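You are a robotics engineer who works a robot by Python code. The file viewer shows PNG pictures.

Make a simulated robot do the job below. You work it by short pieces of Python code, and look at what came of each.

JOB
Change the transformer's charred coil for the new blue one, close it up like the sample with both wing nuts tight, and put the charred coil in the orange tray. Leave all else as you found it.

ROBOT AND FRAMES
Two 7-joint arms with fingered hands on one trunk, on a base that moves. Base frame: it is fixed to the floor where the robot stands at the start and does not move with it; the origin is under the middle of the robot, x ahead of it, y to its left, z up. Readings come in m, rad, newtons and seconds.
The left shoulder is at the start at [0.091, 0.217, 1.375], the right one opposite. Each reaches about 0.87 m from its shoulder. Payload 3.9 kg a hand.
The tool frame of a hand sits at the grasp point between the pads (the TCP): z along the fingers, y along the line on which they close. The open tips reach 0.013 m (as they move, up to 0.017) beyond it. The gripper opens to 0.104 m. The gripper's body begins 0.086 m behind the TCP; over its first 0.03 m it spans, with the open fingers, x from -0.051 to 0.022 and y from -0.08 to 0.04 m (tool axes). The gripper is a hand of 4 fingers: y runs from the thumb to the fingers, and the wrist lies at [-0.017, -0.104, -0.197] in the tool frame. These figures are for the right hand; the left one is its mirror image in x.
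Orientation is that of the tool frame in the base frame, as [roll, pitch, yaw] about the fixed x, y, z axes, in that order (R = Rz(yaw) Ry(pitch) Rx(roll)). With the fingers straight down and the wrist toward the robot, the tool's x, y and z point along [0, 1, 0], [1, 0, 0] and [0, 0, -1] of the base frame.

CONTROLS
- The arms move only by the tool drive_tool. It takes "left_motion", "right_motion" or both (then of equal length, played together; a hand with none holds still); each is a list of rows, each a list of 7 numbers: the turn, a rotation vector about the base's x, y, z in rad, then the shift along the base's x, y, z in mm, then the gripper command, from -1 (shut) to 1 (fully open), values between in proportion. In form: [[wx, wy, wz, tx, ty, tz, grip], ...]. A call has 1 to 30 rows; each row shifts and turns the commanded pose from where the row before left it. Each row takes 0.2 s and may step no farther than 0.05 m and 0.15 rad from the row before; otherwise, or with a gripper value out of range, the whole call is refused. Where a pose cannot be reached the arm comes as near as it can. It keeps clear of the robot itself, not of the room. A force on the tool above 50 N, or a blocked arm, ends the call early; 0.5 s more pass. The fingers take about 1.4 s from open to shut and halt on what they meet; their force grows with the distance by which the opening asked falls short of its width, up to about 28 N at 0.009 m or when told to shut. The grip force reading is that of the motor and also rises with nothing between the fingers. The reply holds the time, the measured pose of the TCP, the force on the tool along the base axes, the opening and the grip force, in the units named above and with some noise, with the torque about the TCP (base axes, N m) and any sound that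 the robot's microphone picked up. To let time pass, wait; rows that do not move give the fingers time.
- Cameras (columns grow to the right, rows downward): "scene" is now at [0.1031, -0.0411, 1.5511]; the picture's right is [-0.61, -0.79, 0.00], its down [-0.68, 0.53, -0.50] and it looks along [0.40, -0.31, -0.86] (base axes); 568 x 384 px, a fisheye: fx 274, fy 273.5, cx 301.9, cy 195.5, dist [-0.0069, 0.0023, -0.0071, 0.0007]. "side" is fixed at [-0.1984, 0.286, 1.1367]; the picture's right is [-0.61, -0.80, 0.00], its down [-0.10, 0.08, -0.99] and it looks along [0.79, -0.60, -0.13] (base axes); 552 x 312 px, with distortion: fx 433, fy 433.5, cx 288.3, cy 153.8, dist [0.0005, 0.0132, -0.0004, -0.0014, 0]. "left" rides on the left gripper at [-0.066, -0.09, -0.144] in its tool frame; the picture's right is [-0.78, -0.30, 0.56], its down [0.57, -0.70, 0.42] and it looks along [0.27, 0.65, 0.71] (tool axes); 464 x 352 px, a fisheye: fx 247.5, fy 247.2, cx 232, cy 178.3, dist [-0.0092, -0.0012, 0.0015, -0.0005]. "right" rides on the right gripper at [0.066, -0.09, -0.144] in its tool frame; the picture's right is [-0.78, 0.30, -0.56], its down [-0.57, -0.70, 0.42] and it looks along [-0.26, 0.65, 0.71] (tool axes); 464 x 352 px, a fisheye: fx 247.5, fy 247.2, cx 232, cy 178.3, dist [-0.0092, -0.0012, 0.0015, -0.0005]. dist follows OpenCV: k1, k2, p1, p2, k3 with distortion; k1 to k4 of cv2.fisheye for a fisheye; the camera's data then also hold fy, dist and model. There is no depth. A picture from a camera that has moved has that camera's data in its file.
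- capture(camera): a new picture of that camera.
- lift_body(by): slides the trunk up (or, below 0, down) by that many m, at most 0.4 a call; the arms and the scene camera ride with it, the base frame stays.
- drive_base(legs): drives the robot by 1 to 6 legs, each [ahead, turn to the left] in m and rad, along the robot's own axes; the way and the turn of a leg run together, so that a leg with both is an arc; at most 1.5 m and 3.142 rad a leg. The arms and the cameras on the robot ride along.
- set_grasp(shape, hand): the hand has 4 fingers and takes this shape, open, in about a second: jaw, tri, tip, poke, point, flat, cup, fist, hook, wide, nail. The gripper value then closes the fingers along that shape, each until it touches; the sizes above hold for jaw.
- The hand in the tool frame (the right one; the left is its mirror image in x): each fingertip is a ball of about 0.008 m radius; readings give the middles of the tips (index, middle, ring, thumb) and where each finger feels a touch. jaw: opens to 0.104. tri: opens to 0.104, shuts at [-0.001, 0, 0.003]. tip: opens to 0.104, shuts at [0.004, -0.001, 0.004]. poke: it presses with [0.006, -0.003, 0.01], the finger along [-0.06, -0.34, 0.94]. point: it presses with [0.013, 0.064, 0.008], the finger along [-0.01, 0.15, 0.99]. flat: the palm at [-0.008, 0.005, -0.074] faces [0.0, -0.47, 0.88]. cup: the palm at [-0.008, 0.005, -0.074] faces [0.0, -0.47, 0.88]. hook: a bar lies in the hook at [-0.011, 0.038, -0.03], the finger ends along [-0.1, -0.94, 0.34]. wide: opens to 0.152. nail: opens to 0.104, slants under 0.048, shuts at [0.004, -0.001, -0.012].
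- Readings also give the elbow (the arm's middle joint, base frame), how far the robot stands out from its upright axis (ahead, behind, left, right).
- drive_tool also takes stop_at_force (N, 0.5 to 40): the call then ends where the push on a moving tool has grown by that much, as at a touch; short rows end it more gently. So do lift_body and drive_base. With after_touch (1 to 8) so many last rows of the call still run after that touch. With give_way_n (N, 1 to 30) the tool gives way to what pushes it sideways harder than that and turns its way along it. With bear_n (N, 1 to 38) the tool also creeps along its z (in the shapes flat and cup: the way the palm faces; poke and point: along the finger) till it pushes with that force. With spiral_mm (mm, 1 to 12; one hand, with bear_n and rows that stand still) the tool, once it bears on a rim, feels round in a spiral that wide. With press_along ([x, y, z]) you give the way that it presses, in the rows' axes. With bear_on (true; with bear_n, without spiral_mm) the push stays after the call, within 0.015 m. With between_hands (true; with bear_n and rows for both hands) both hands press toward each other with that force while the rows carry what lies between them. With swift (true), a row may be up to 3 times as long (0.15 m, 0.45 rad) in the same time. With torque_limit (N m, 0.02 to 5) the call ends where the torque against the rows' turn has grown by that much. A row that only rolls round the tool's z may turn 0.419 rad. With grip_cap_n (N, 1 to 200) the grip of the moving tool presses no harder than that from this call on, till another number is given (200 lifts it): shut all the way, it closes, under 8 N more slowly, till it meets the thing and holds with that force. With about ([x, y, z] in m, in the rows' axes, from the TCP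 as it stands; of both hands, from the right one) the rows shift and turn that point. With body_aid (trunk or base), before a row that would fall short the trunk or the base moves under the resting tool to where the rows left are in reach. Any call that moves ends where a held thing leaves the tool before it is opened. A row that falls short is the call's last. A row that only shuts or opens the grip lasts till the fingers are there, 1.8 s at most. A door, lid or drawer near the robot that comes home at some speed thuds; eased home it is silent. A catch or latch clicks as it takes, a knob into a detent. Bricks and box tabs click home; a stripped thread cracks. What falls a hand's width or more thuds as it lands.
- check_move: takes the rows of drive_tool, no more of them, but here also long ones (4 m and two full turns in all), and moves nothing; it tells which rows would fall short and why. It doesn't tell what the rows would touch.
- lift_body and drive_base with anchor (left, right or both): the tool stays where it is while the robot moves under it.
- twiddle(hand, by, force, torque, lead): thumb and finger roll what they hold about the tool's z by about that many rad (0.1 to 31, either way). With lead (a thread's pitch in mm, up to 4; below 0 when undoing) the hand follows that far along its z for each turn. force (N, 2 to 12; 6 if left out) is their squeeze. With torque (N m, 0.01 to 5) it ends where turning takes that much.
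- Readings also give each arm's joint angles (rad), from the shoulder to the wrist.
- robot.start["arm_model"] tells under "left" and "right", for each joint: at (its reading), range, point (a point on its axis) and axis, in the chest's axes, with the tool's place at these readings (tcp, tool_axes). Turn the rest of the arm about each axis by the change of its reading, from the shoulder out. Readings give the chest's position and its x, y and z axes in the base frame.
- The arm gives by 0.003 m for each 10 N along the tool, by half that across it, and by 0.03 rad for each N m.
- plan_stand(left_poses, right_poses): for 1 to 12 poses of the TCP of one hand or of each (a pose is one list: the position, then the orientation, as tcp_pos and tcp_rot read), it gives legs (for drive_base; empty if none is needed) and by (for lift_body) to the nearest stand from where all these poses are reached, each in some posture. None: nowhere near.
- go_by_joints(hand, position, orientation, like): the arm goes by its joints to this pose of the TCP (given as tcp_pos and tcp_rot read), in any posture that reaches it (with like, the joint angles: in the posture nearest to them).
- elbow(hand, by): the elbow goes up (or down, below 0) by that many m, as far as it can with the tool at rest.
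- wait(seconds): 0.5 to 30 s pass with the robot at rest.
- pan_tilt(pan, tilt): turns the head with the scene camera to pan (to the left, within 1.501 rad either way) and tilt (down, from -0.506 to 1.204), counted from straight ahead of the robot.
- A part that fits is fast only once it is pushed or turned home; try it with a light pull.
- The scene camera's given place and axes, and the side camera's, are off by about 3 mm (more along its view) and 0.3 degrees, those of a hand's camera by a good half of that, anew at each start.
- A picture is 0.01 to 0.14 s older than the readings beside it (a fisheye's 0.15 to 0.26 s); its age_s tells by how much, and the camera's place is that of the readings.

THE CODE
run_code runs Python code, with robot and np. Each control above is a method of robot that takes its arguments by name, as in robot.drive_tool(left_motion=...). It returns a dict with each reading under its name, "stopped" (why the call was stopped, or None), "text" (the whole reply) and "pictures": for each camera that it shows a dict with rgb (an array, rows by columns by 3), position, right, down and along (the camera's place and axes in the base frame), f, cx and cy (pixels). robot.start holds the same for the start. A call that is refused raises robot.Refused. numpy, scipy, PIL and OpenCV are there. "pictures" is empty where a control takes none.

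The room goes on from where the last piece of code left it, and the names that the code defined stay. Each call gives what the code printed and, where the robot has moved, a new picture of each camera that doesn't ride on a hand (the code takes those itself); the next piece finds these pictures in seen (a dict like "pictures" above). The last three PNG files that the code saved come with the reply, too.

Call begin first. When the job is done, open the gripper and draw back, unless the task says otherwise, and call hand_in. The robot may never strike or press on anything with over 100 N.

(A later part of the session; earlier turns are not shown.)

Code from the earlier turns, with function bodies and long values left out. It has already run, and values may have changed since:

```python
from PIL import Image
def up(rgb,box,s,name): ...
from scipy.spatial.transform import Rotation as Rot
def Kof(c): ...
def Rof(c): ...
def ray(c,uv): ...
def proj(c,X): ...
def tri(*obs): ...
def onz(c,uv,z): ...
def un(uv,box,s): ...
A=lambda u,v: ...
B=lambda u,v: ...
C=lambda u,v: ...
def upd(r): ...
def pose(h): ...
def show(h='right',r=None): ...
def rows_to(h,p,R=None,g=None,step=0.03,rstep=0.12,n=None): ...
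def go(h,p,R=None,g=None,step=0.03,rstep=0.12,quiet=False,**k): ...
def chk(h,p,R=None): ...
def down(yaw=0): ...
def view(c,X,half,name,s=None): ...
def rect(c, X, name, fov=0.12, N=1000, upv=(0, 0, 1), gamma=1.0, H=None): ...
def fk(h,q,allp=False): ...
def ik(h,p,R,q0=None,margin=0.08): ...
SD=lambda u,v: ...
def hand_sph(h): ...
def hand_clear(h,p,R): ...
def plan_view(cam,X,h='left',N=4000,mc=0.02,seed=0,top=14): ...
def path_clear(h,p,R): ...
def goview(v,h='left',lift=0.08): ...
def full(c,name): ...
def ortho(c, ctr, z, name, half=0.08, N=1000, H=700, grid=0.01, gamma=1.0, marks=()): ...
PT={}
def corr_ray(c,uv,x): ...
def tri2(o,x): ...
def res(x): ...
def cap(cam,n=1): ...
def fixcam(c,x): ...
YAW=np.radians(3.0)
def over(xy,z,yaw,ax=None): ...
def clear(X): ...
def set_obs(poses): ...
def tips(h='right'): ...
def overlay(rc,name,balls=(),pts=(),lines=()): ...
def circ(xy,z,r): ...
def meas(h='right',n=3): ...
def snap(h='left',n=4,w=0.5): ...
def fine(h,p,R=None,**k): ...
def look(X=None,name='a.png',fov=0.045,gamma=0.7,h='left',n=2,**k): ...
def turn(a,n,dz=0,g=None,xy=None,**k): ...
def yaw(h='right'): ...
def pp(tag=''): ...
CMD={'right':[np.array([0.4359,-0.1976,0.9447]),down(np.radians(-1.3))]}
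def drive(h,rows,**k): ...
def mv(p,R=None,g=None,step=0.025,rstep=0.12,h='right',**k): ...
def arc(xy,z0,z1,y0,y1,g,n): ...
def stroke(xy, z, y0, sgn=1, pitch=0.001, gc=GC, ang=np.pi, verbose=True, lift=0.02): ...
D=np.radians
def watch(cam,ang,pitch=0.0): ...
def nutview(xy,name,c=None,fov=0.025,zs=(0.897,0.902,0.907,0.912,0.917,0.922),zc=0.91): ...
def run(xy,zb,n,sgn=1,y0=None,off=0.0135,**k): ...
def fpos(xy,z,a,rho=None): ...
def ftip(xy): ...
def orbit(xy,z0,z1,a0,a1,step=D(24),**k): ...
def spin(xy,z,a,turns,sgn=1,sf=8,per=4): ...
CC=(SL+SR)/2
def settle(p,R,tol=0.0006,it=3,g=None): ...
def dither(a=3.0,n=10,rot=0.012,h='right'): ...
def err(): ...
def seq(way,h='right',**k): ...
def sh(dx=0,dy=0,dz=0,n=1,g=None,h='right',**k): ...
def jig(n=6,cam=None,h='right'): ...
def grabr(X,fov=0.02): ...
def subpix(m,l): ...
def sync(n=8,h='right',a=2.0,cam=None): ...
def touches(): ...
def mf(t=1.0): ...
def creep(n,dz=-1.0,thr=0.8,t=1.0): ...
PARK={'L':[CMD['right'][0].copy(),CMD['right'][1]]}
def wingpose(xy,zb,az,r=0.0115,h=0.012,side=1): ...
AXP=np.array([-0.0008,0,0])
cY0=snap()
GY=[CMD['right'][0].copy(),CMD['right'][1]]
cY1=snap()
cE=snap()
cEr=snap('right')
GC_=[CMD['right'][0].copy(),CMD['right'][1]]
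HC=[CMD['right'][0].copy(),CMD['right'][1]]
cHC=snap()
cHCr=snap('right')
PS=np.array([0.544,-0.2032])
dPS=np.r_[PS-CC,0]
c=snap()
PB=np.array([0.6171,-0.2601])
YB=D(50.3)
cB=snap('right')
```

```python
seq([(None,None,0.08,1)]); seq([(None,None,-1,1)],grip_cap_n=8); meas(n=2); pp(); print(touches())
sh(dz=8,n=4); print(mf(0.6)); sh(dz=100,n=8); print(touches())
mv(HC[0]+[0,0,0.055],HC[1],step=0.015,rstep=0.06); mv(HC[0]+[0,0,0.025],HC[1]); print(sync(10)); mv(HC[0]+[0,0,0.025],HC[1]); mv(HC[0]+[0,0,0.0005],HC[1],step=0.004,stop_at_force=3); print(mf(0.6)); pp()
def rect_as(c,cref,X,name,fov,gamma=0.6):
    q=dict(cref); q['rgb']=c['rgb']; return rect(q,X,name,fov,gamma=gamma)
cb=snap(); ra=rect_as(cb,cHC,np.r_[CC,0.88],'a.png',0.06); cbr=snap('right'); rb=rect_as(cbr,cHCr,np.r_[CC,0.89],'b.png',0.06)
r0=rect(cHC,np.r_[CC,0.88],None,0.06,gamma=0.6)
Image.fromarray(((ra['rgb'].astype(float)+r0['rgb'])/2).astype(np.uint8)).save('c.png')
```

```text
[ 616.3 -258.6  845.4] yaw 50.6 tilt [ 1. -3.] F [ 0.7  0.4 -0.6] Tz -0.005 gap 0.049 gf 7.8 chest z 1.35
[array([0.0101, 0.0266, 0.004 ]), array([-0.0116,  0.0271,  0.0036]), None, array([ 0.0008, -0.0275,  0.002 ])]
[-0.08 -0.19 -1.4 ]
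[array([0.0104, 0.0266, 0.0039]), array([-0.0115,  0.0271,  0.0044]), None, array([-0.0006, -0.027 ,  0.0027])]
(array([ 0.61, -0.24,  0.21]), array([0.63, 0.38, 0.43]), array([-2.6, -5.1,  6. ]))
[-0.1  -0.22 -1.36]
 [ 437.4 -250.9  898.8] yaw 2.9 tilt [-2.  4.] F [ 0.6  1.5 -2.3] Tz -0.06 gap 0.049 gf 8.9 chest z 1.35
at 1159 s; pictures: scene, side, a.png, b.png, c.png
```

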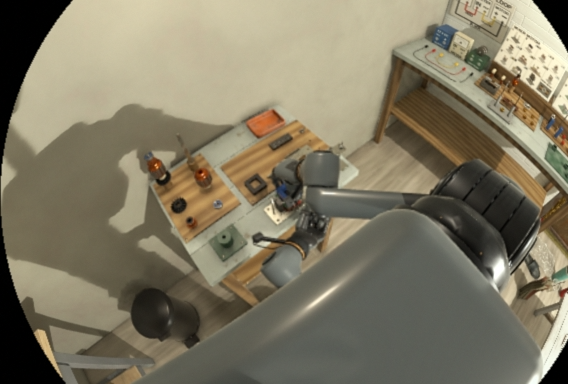

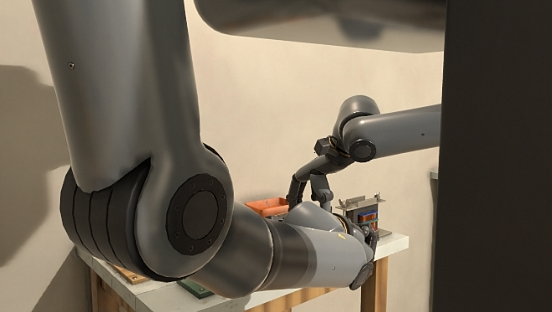

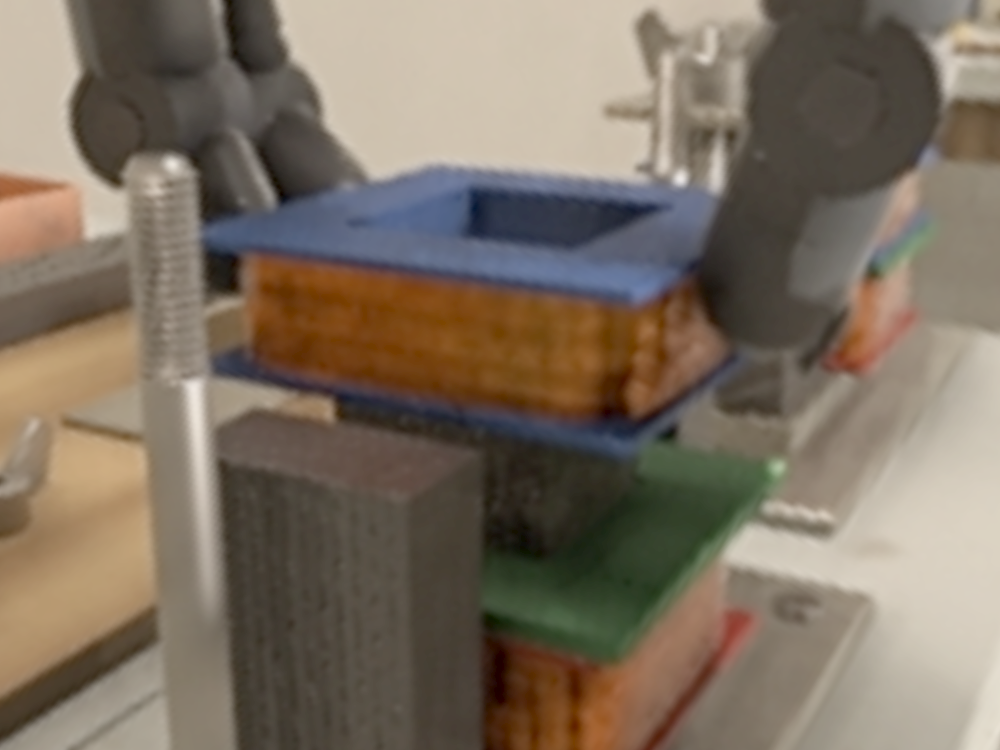

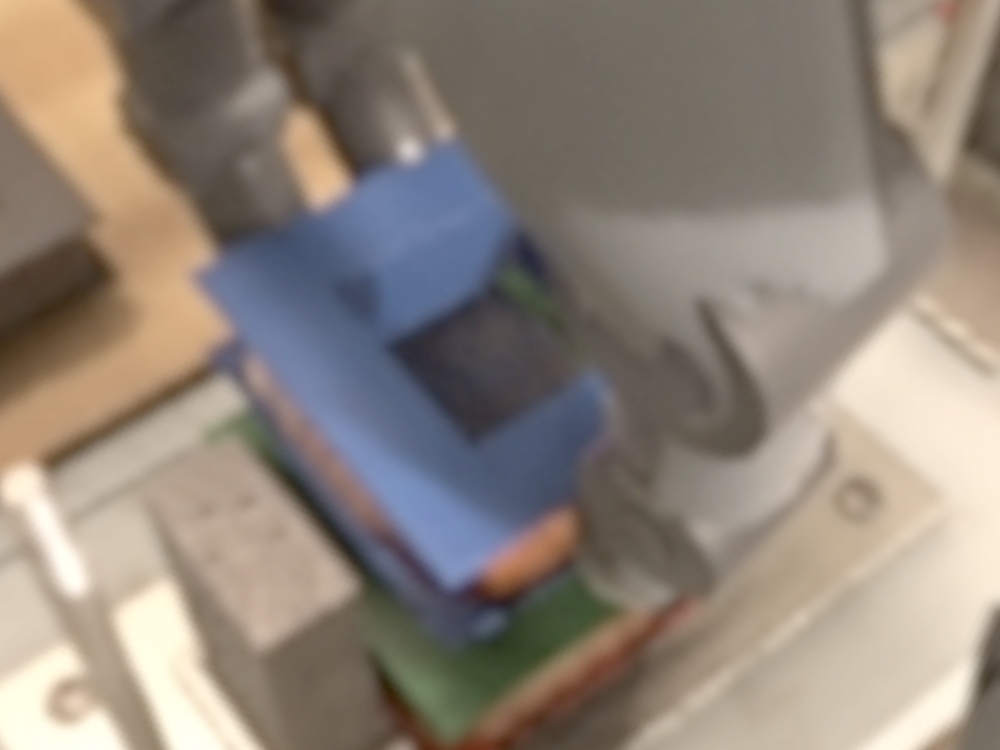

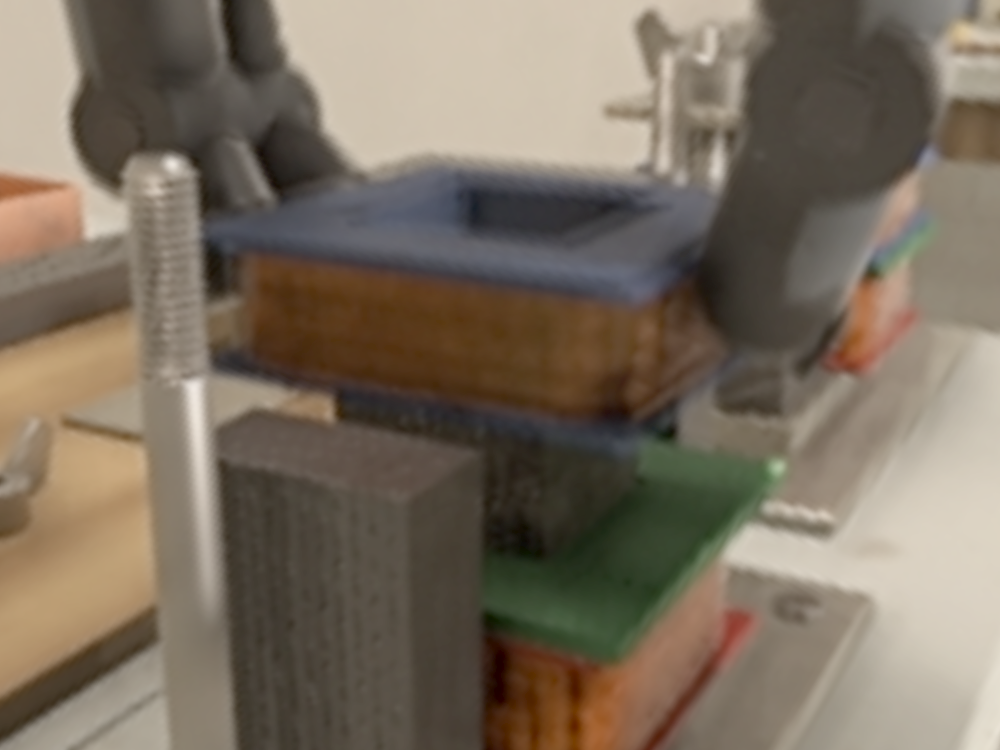

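```python
Rc_=Rot.from_euler('z',YAW)
def loc(X): return (Rc_.inv().apply(np.array(X)-np.r_[CC,0])*1000).round(1)
rb0=rect(cHCr,np.r_[CC,0.89],None,0.06,gamma=0.6)
for k,(a,b) in {'leg FL':((408,498),(265,650)),'leg FR':((482,452),(360,590)),'leg BR':((255,410),(228,445)),
  'blue FL':((632,299),(452,588)),'blue BL':((200,232),(197,273)),'blue BR':((435,166),(455,138)),'blue lowFL':((634,447),(460,648)),'blue lowBL':((215,364),(210,355)),
  'stud':((160,158),(22,482))}.items():
    X,e=tri((ra,a),(rb,b)); print(k,loc(X),e)
for k,(a,b) in {'ch FL':((615,284),(435,588)),'ch BL':((197,219),(177,275)),'ch BR':((425,155),(443,130))}.items():
    X,e=tri((r0,a),(rb0,b)); print(k,loc(X),e)
rEr=rect(cEr,np.r_[CC,0.88],'b.png',0.05,gamma=0.5)
rE=rect(cE,np.r_[CC,0.875],'a.png',0.06,gamma=0.5)
```

```text
leg FL [-10.8  40.2 882.1] [np.float64(1.1), np.float64(1.1)]
leg FR [-11.4  27.6 882.4] [np.float64(1.3), np.float64(1.3)]
leg BR [ 15.1  29.1 882.6] [np.float64(1.0), np.float64(1.0)]
blue FL [-25.3  24.2 899.1] [np.float64(1.5), np.float64(1.5)]
blue BL [ 26.4  23.2 899.8] [np.float64(1.3), np.float64(1.3)]
blue BR [ 20.  -12.3 903.3] [np.float64(3.8), np.float64(3.8)]
blue lowFL [-25.4  23.4 884.2] [np.float64(1.8), np.float64(1.8)]
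blue lowBL [ 25.4  24.1 885.1] [np.float64(1.8), np.float64(1.8)]
stud [  2.7  54.5 914.4] [np.float64(0.9), np.float64(0.9)]
ch FL [-24.7  26.1 900.8] [np.float64(1.2), np.float64(1.2)]
ch BL [ 25.1  25.7 902.1] [np.float64(1.8), np.float64(1.8)]
ch BR [ 20.7 -11.1 904.8] [np.float64(3.8), np.float64(3.8)]
at 1159 s; pictures: b.png, a.png
```

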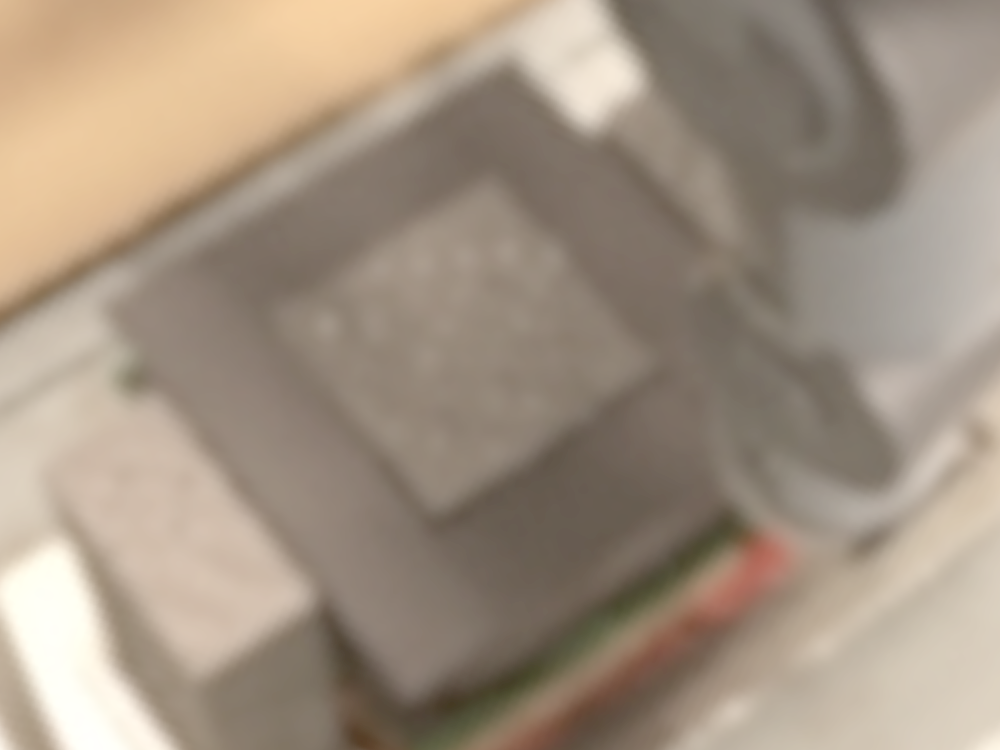

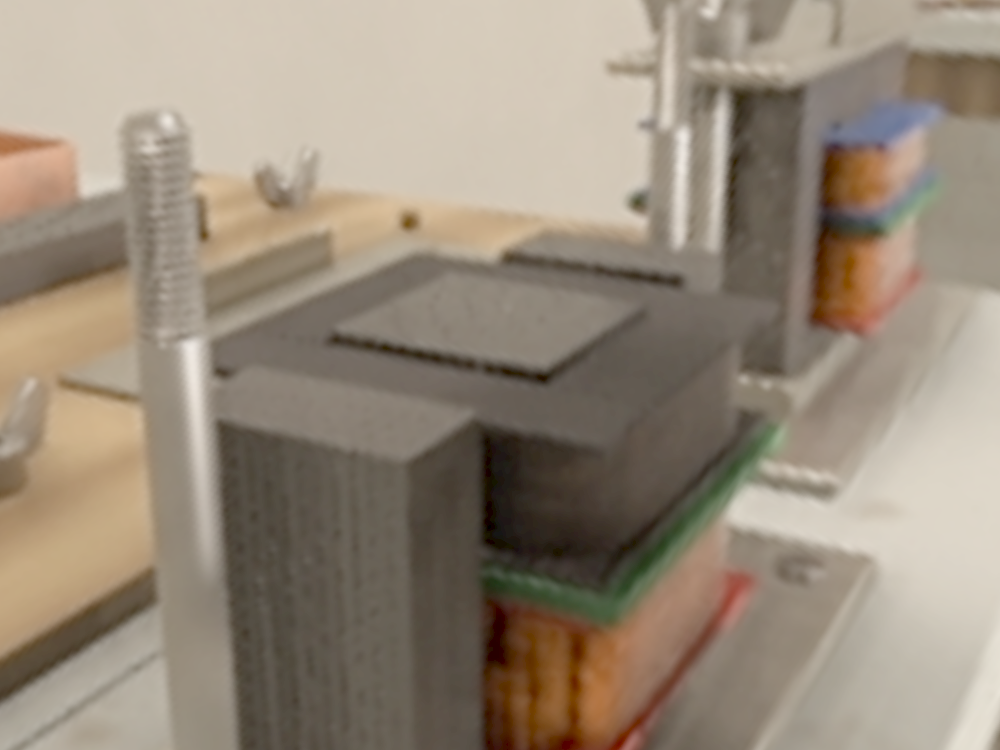

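```python
sh(dx=1.0,dy=2.0)
cb=snap(n=2); ra=rect_as(cb,cHC,np.r_[CC,0.88],'a.png',0.06)
print(creep(7,dz=-1.0,thr=1.8,t=0.7))
cb=snap(n=2); ra=rect_as(cb,cHC,np.r_[CC,0.88],'b.png',0.06); cbr=snap('right',n=2); rb=rect(cbr,np.r_[CC,0.89],'c.png',0.06,gamma=0.6)
```

```text
cmd z 897.5 meas 898.2 [-0.35 -0.15  0.07]
  cmd z 896.5 meas 896.9 [-0.05 -0.14  0.56]
  cmd z 895.5 meas 894.5 [ 0.13 -0.11  0.  ]
  cmd z 894.5 meas 894.0 [ 0.81 -0.14  0.1 ]
  cmd z 893.5 meas 892.0 [0. 0. 0.]
  cmd z 892.5 meas 891.0 [-0.35  0.05 -0.25]
  cmd z 891.5 meas 892.6 [ 0.01 -0.06 -0.07]
False
at 1174 s; pictures: scene, side, a.png, b.png, c.png
```

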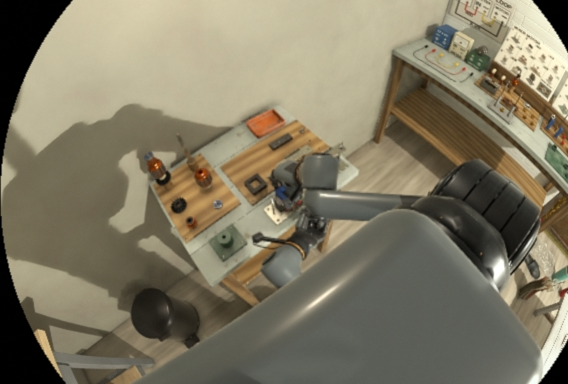

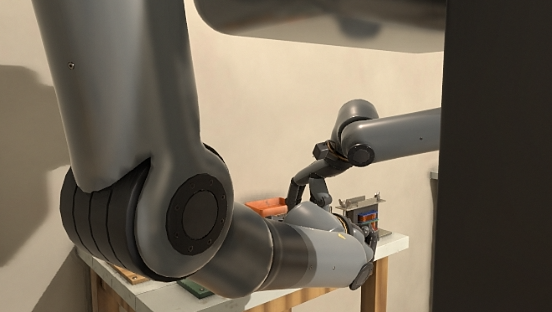

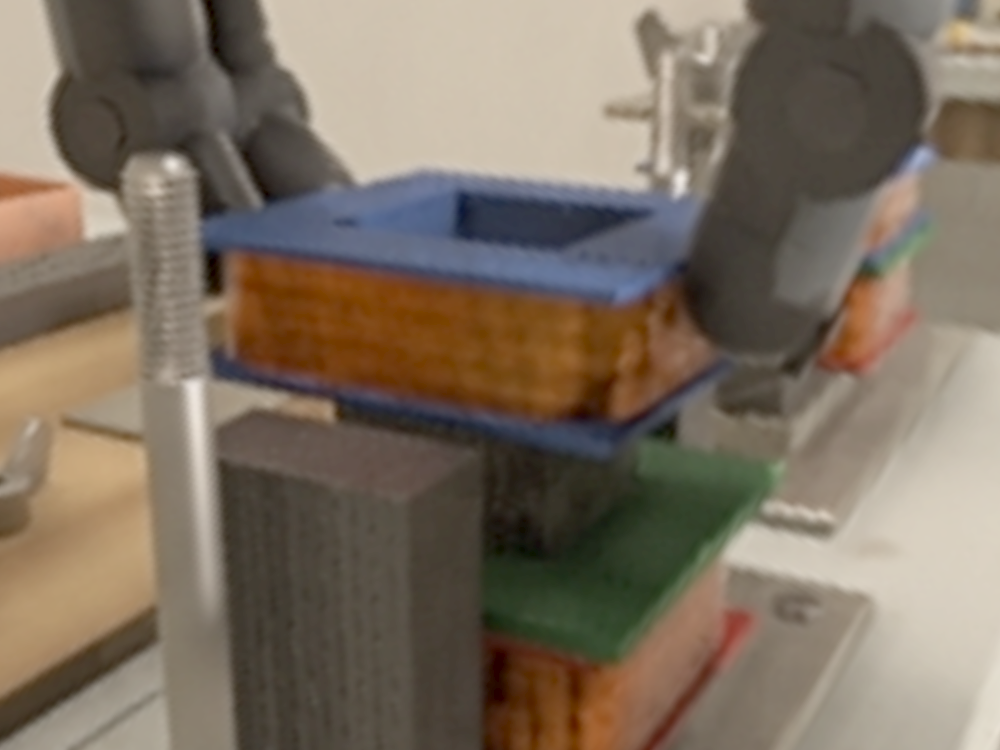

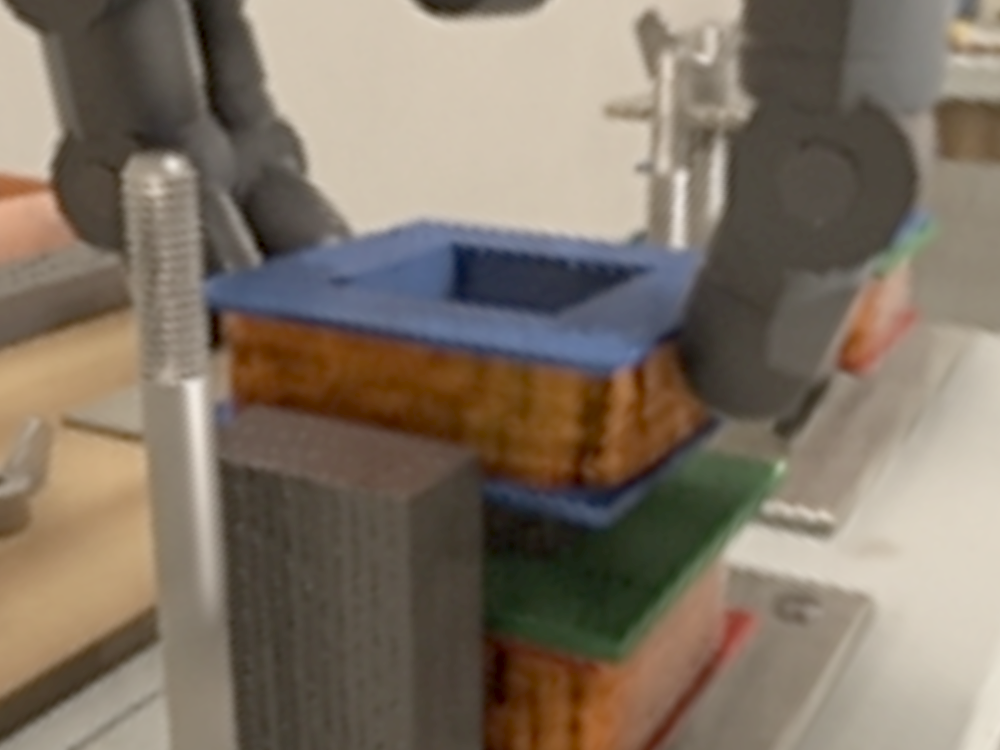

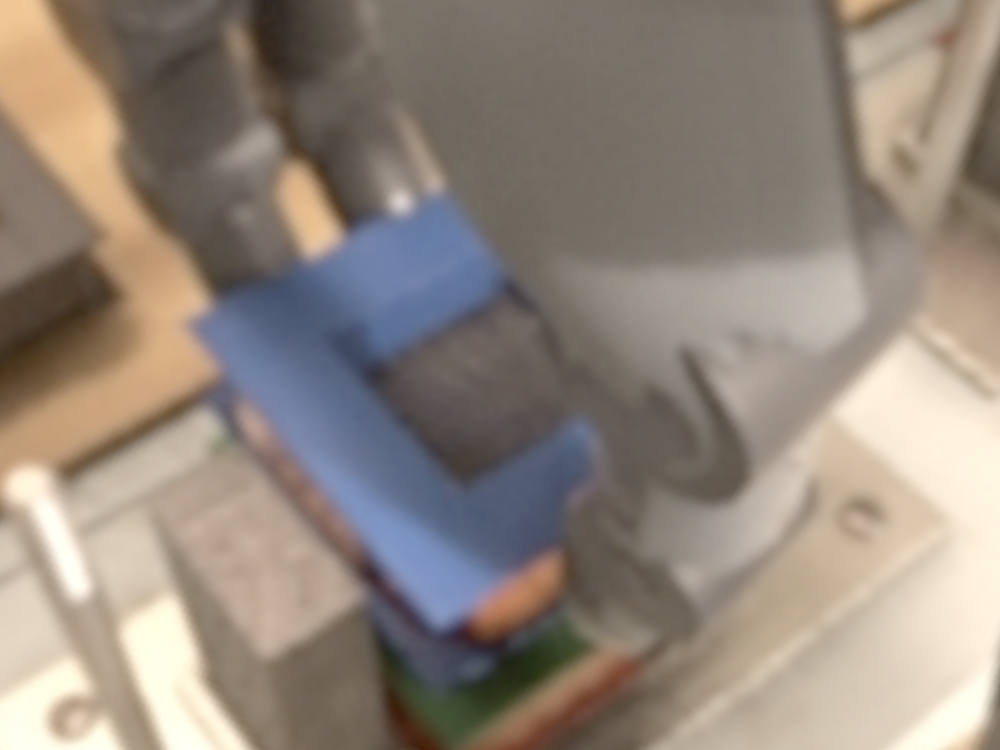

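```python
sh(dz=-9,n=6,stop_at_force=5); print(mf(0.6))
hit=creep(8,dz=-1.0,thr=1.8,t=0.7)
print(hit, CMD['right'][0]-GC_[0])
if hit and CMD['right'][0][2]<0.880:
    seq([(None,None,0.08,1)]); seq([(None,None,0.35,1)]); upd(robot.wait(seconds=0.5)); sh(dz=30,n=4); mv(*over(CC,0.94,YAW,AXP))
cb=snap(n=3); ra=rect_as(cb,cE,np.r_[CC,0.875],'a.png',0.06,gamma=0.6); cbr=snap('right',n=3); rb=rect(cbr,np.r_[CC,0.88],'b.png',0.05,gamma=0.6)
```

```text
[ 0.24 -0.29 -1.24]
  cmd z 881.5 meas 882.2 [ 0.04  0.05 -0.11]
  cmd z 880.5 meas 880.3 [-0.15 -0.1   0.39]
  cmd z 879.5 meas 880.5 [-0.17  0.04  0.2 ]
  cmd z 878.5 meas 879.5 [-0.29 -0.4   2.07]
True [0.001 0.002 0.002]
at 1191 s; pictures: scene, side, a.png, b.png
```

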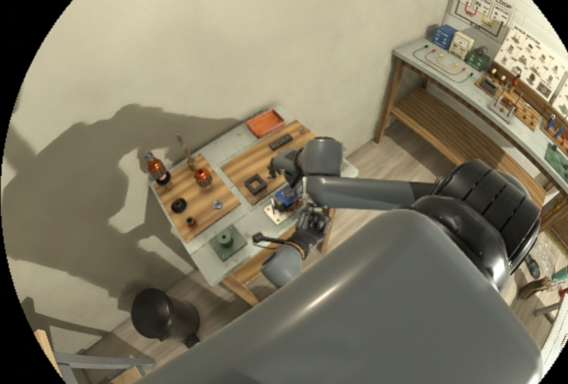

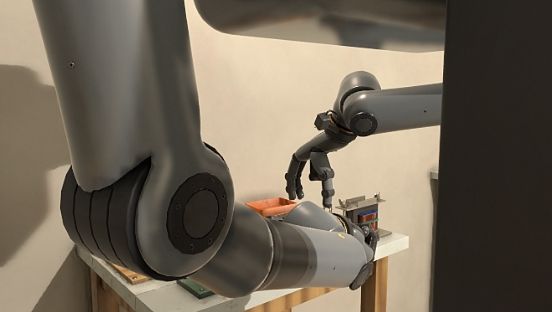

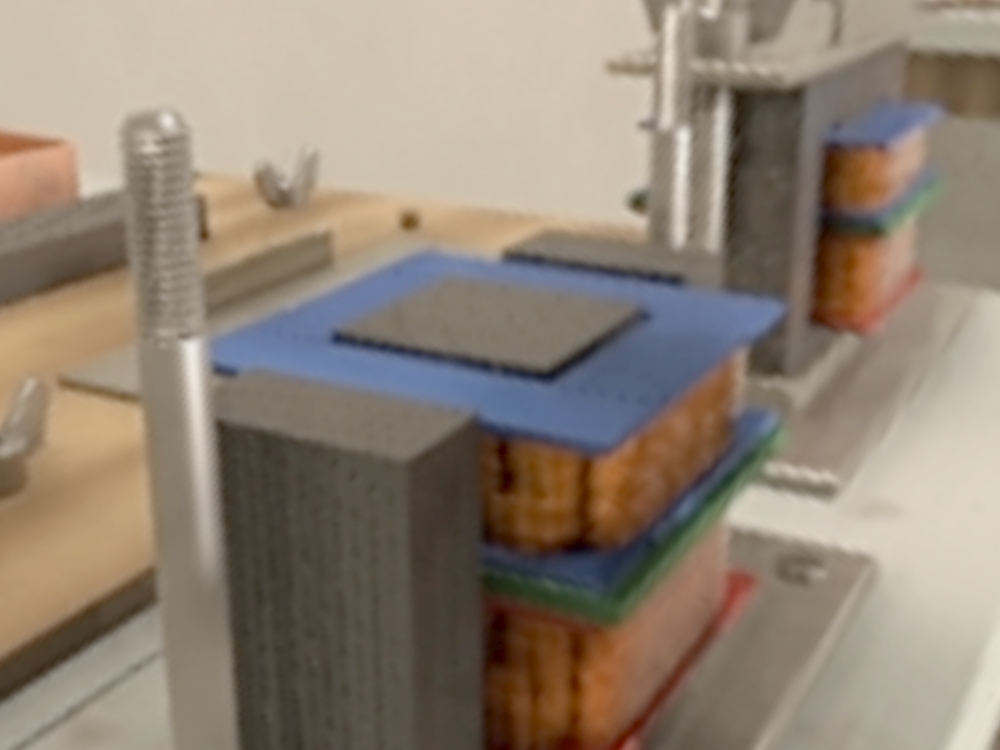

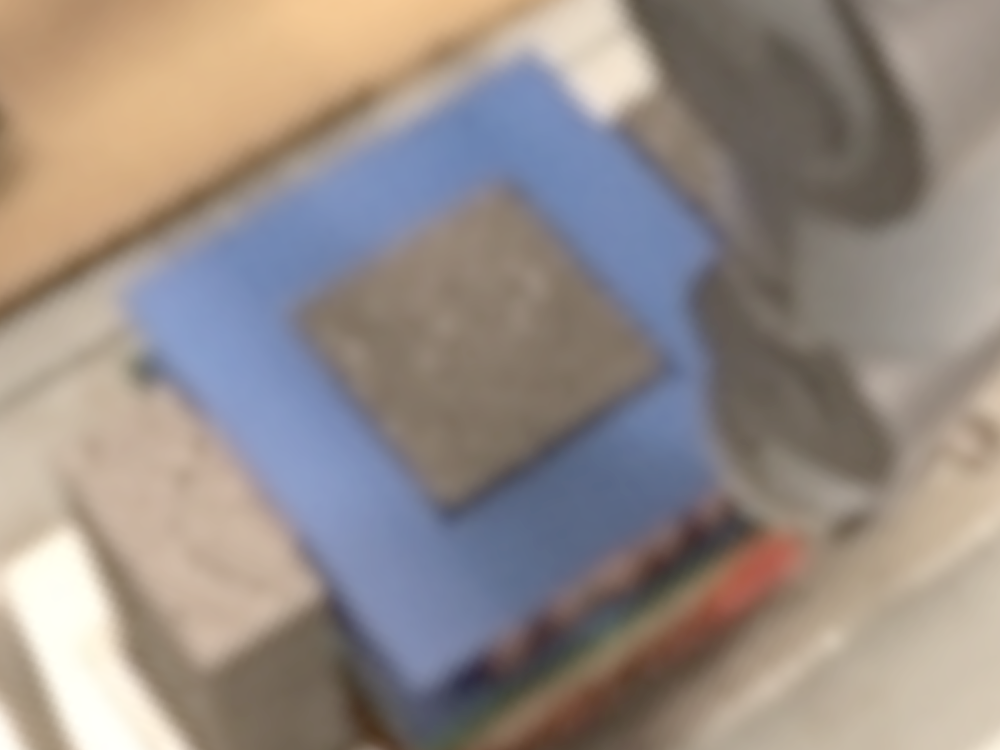

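```python
pY,RY=PARK['Y']
mv(pY+[0,0,0.11],RY,g=-0.15); mv(pY+[0,0,0.03],RY); print(sync(10)); mv(pY+[0,0,0.03],RY)
seq([(pY+[0,0,0.0007],RY,-0.15,7)],stop_at_force=3); meas(n=1); pp()
seq([(None,None,-0.4,1)]); seq([(None,None,-1,1)],grip_cap_n=14); meas(n=2); pp(); print(touches())
sh(dz=8,n=4); print(mf(0.6)); sh(dz=110,n=8); print(touches())
mv(GY[0]+[0,0,0.065],GY[1],step=0.015); mv(GY[0]+[0,0,0.045],GY[1]); print(sync(10)); mv(GY[0]+[0,0,0.045],GY[1]); mv(GY[0]+[0,0,0.004],GY[1],step=0.005,stop_at_force=4); print(mf(0.6))
cb=snap(); ra=rect_as(cb,cY1,np.r_[CC,0.885],'a.png',0.06); cbr=snap('right'); rb=rect(cbr,np.r_[CC,0.885],'b.png',0.06,gamma=0.6)
rect(cY1,np.r_[CC,0.885],'c.png',0.06,gamma=0.6)
```

```text
(array([-0.36,  0.08, -0.03]), array([0.63, 0.78, 0.77]), array([ 4.7,  0.6, -2. ]))
 [ 648.8 -370.1  841.7] yaw 2.9 tilt [-8. -1.] F [-0.7  0.3  0.3] Tz 0.02 gap 0.0443 gf 0.0 chest z 1.3511
 [ 648.8 -370.2  841.4] yaw 2.9 tilt [-8. -1.] F [-0.5  0.2  0.2] Tz 0.03 gap 0.0226 gf 14.0 chest z 1.3511
[array([0.0094, 0.0136, 0.0042]), array([-0.0112,  0.0134,  0.0043]), None, array([-0.0007, -0.0149,  0.0033])]
[ 0.02  0.11 -2.9 ]
[array([0.0091, 0.0138, 0.0042]), array([-0.0107,  0.0127,  0.0041]), None, array([ 0.0006, -0.0149,  0.003 ])]
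(array([-0.15, -0.2 , -0.27]), array([0.58, 0.65, 0.61]), array([-1.4,  7.7, -2. ]))
[-0.12 -0.22 -2.35]
at 1238 s; pictures: scene, side, a.png, b.png, c.png
```

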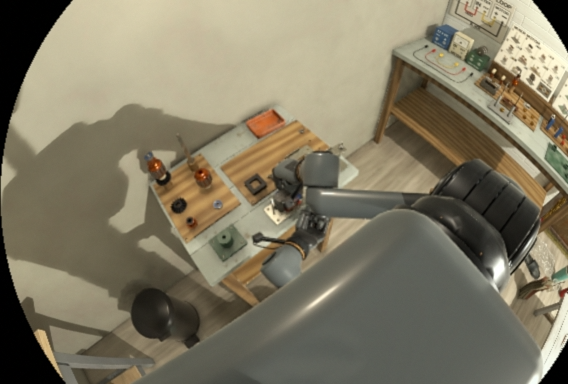

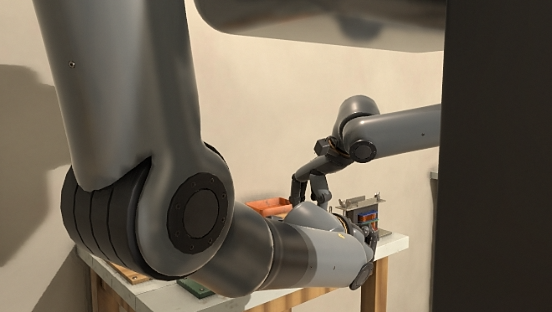

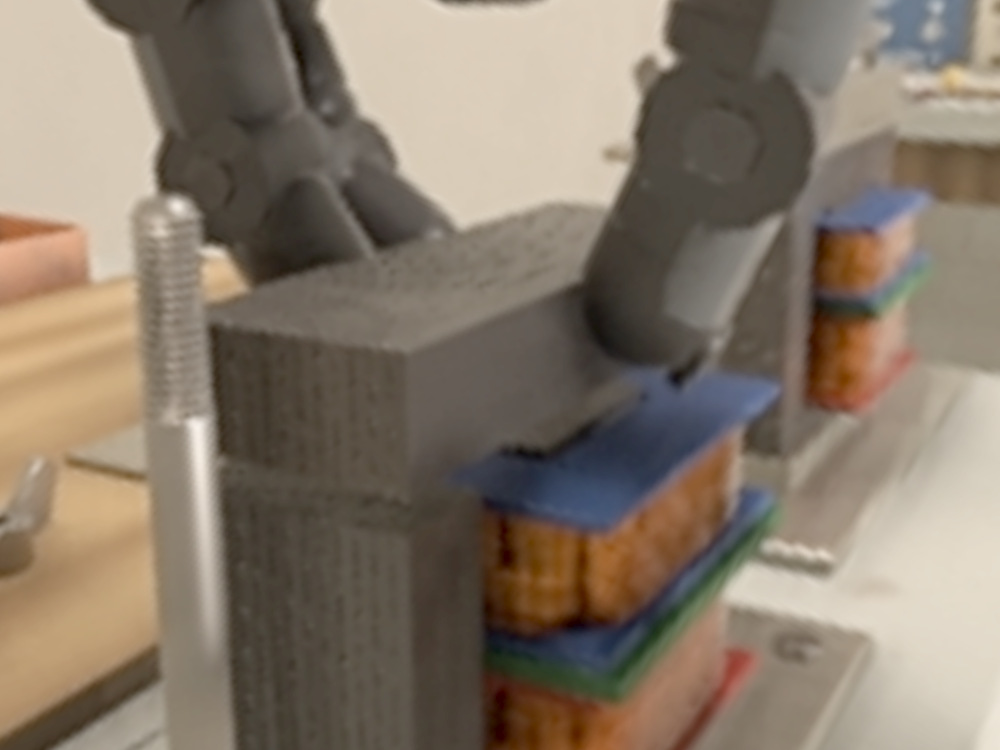

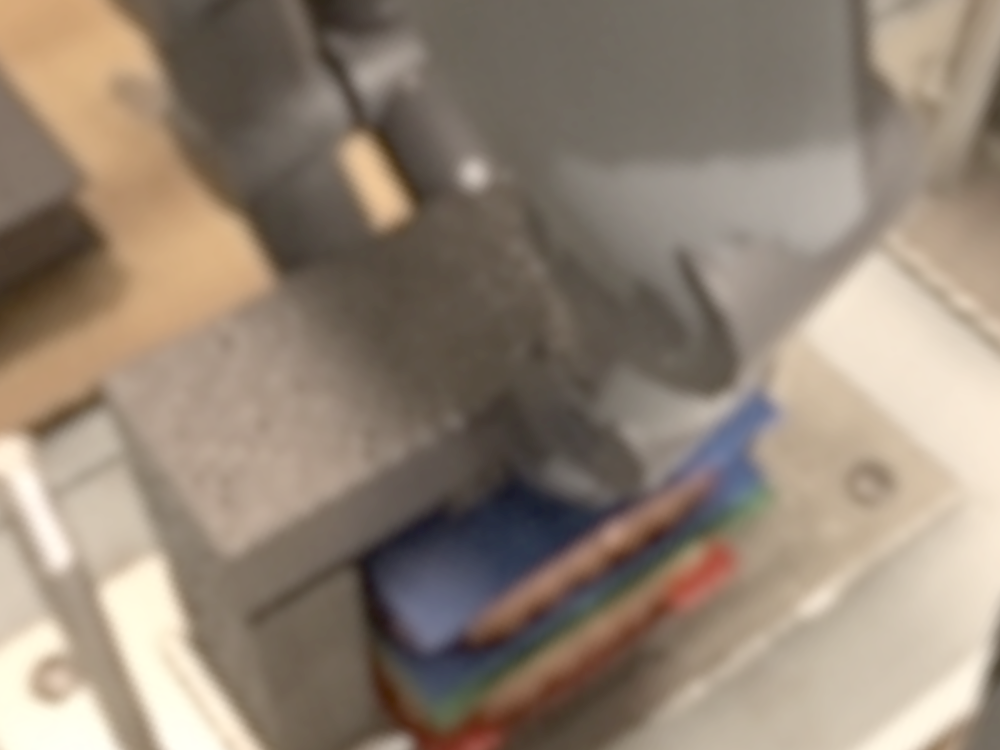

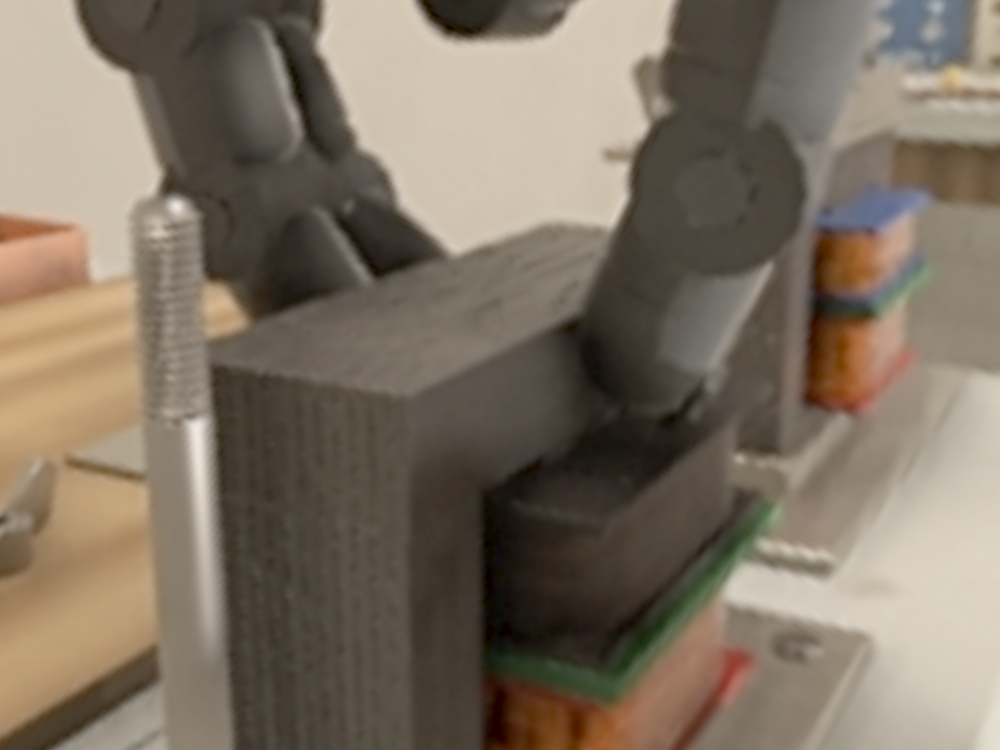

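```python
seq([(CMD['right'][0]+[0.0001,-0.0002,0],Rot.from_euler('z',D(0.8))*CMD['right'][1],-1,2)])
print(creep(7,dz=-1.0,thr=2.4,t=0.7))
cb=snap(); ra=rect_as(cb,cY1,np.r_[CC,0.885],'a.png',0.06); cbr=snap('right'); rb=rect(cbr,np.r_[CC,0.885],'b.png',0.06,gamma=0.6)
```

```text
cmd z 897.5 meas 898.2 [-0.2   0.34 -0.01]
  cmd z 896.5 meas 897.5 [-0.1   0.06 -0.26]
  cmd z 895.5 meas 896.2 [-0.37  0.    0.08]
  cmd z 894.5 meas 895.9 [-0.19  0.13  1.75]
  cmd z 893.5 meas 895.9 [-0.57  0.63  1.85]
  cmd z 892.5 meas 895.1 [-0.41  0.46  4.71]
True
at 1253 s; pictures: scene, side, a.png, b.png
```

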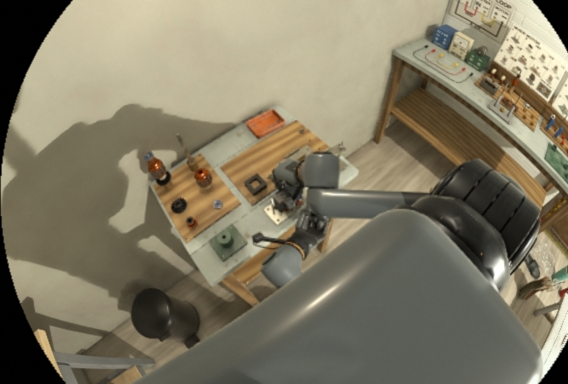

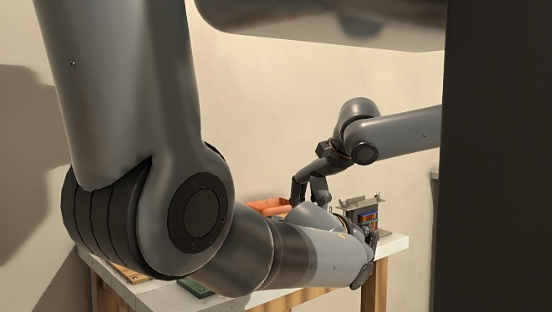

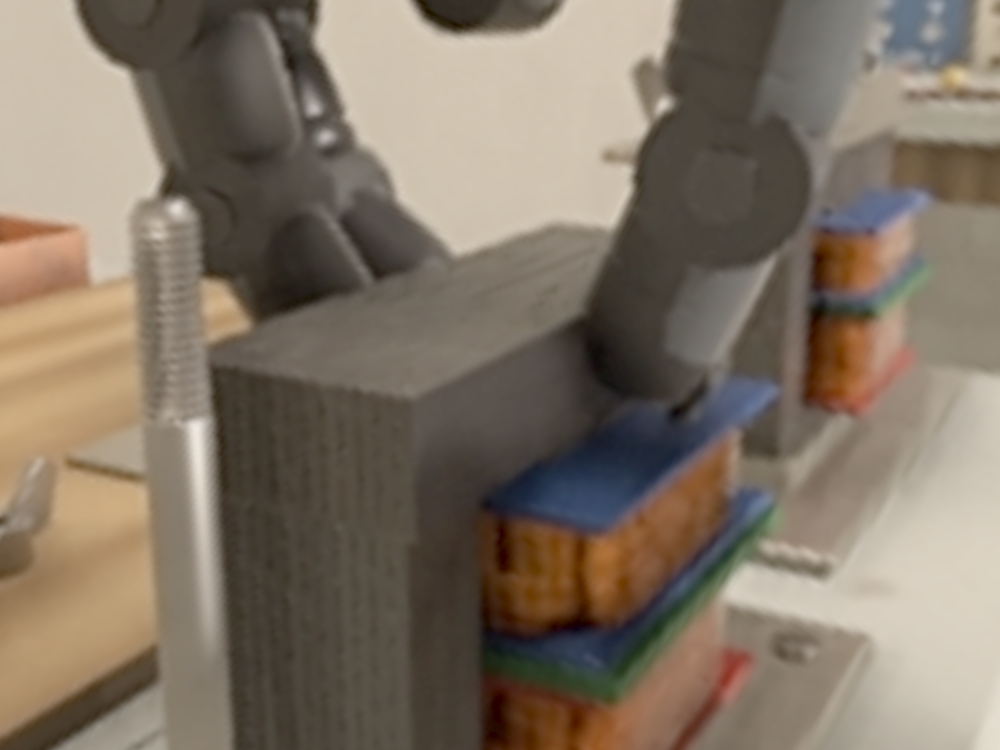

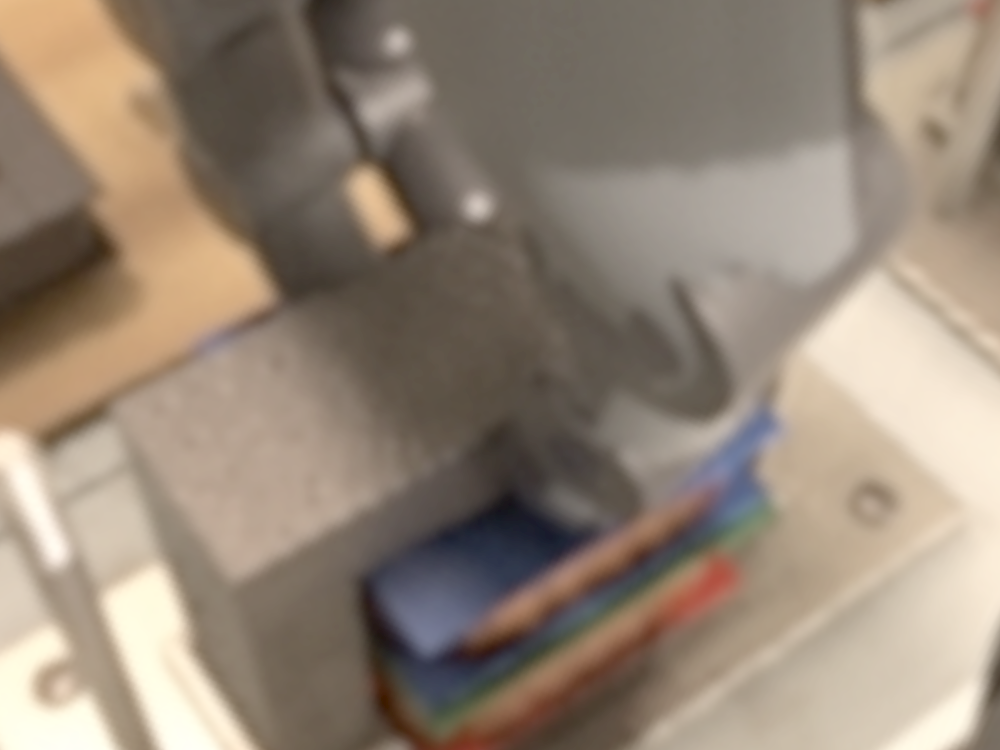

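```python
sh(dz=1.2); seq([(None,None,-0.48,1)]); seq([(None,None,-0.1,1)]); upd(robot.wait(seconds=0.5)); sh(dz=20,n=4); mv(*over(CC,0.935,YAW,AXP))
cb=snap(n=6); ra=rect_as(cb,cY0,np.r_[CC,0.89],'a.png',0.05); rect(cY0,np.r_[CC,0.89],'b.png',0.05,gamma=0.6); cbr=snap('right'); ortho(cbr,CC,0.8945,'c.png')
```

```text
at 1263 s; pictures: scene, side, a.png, b.png, c.png
```

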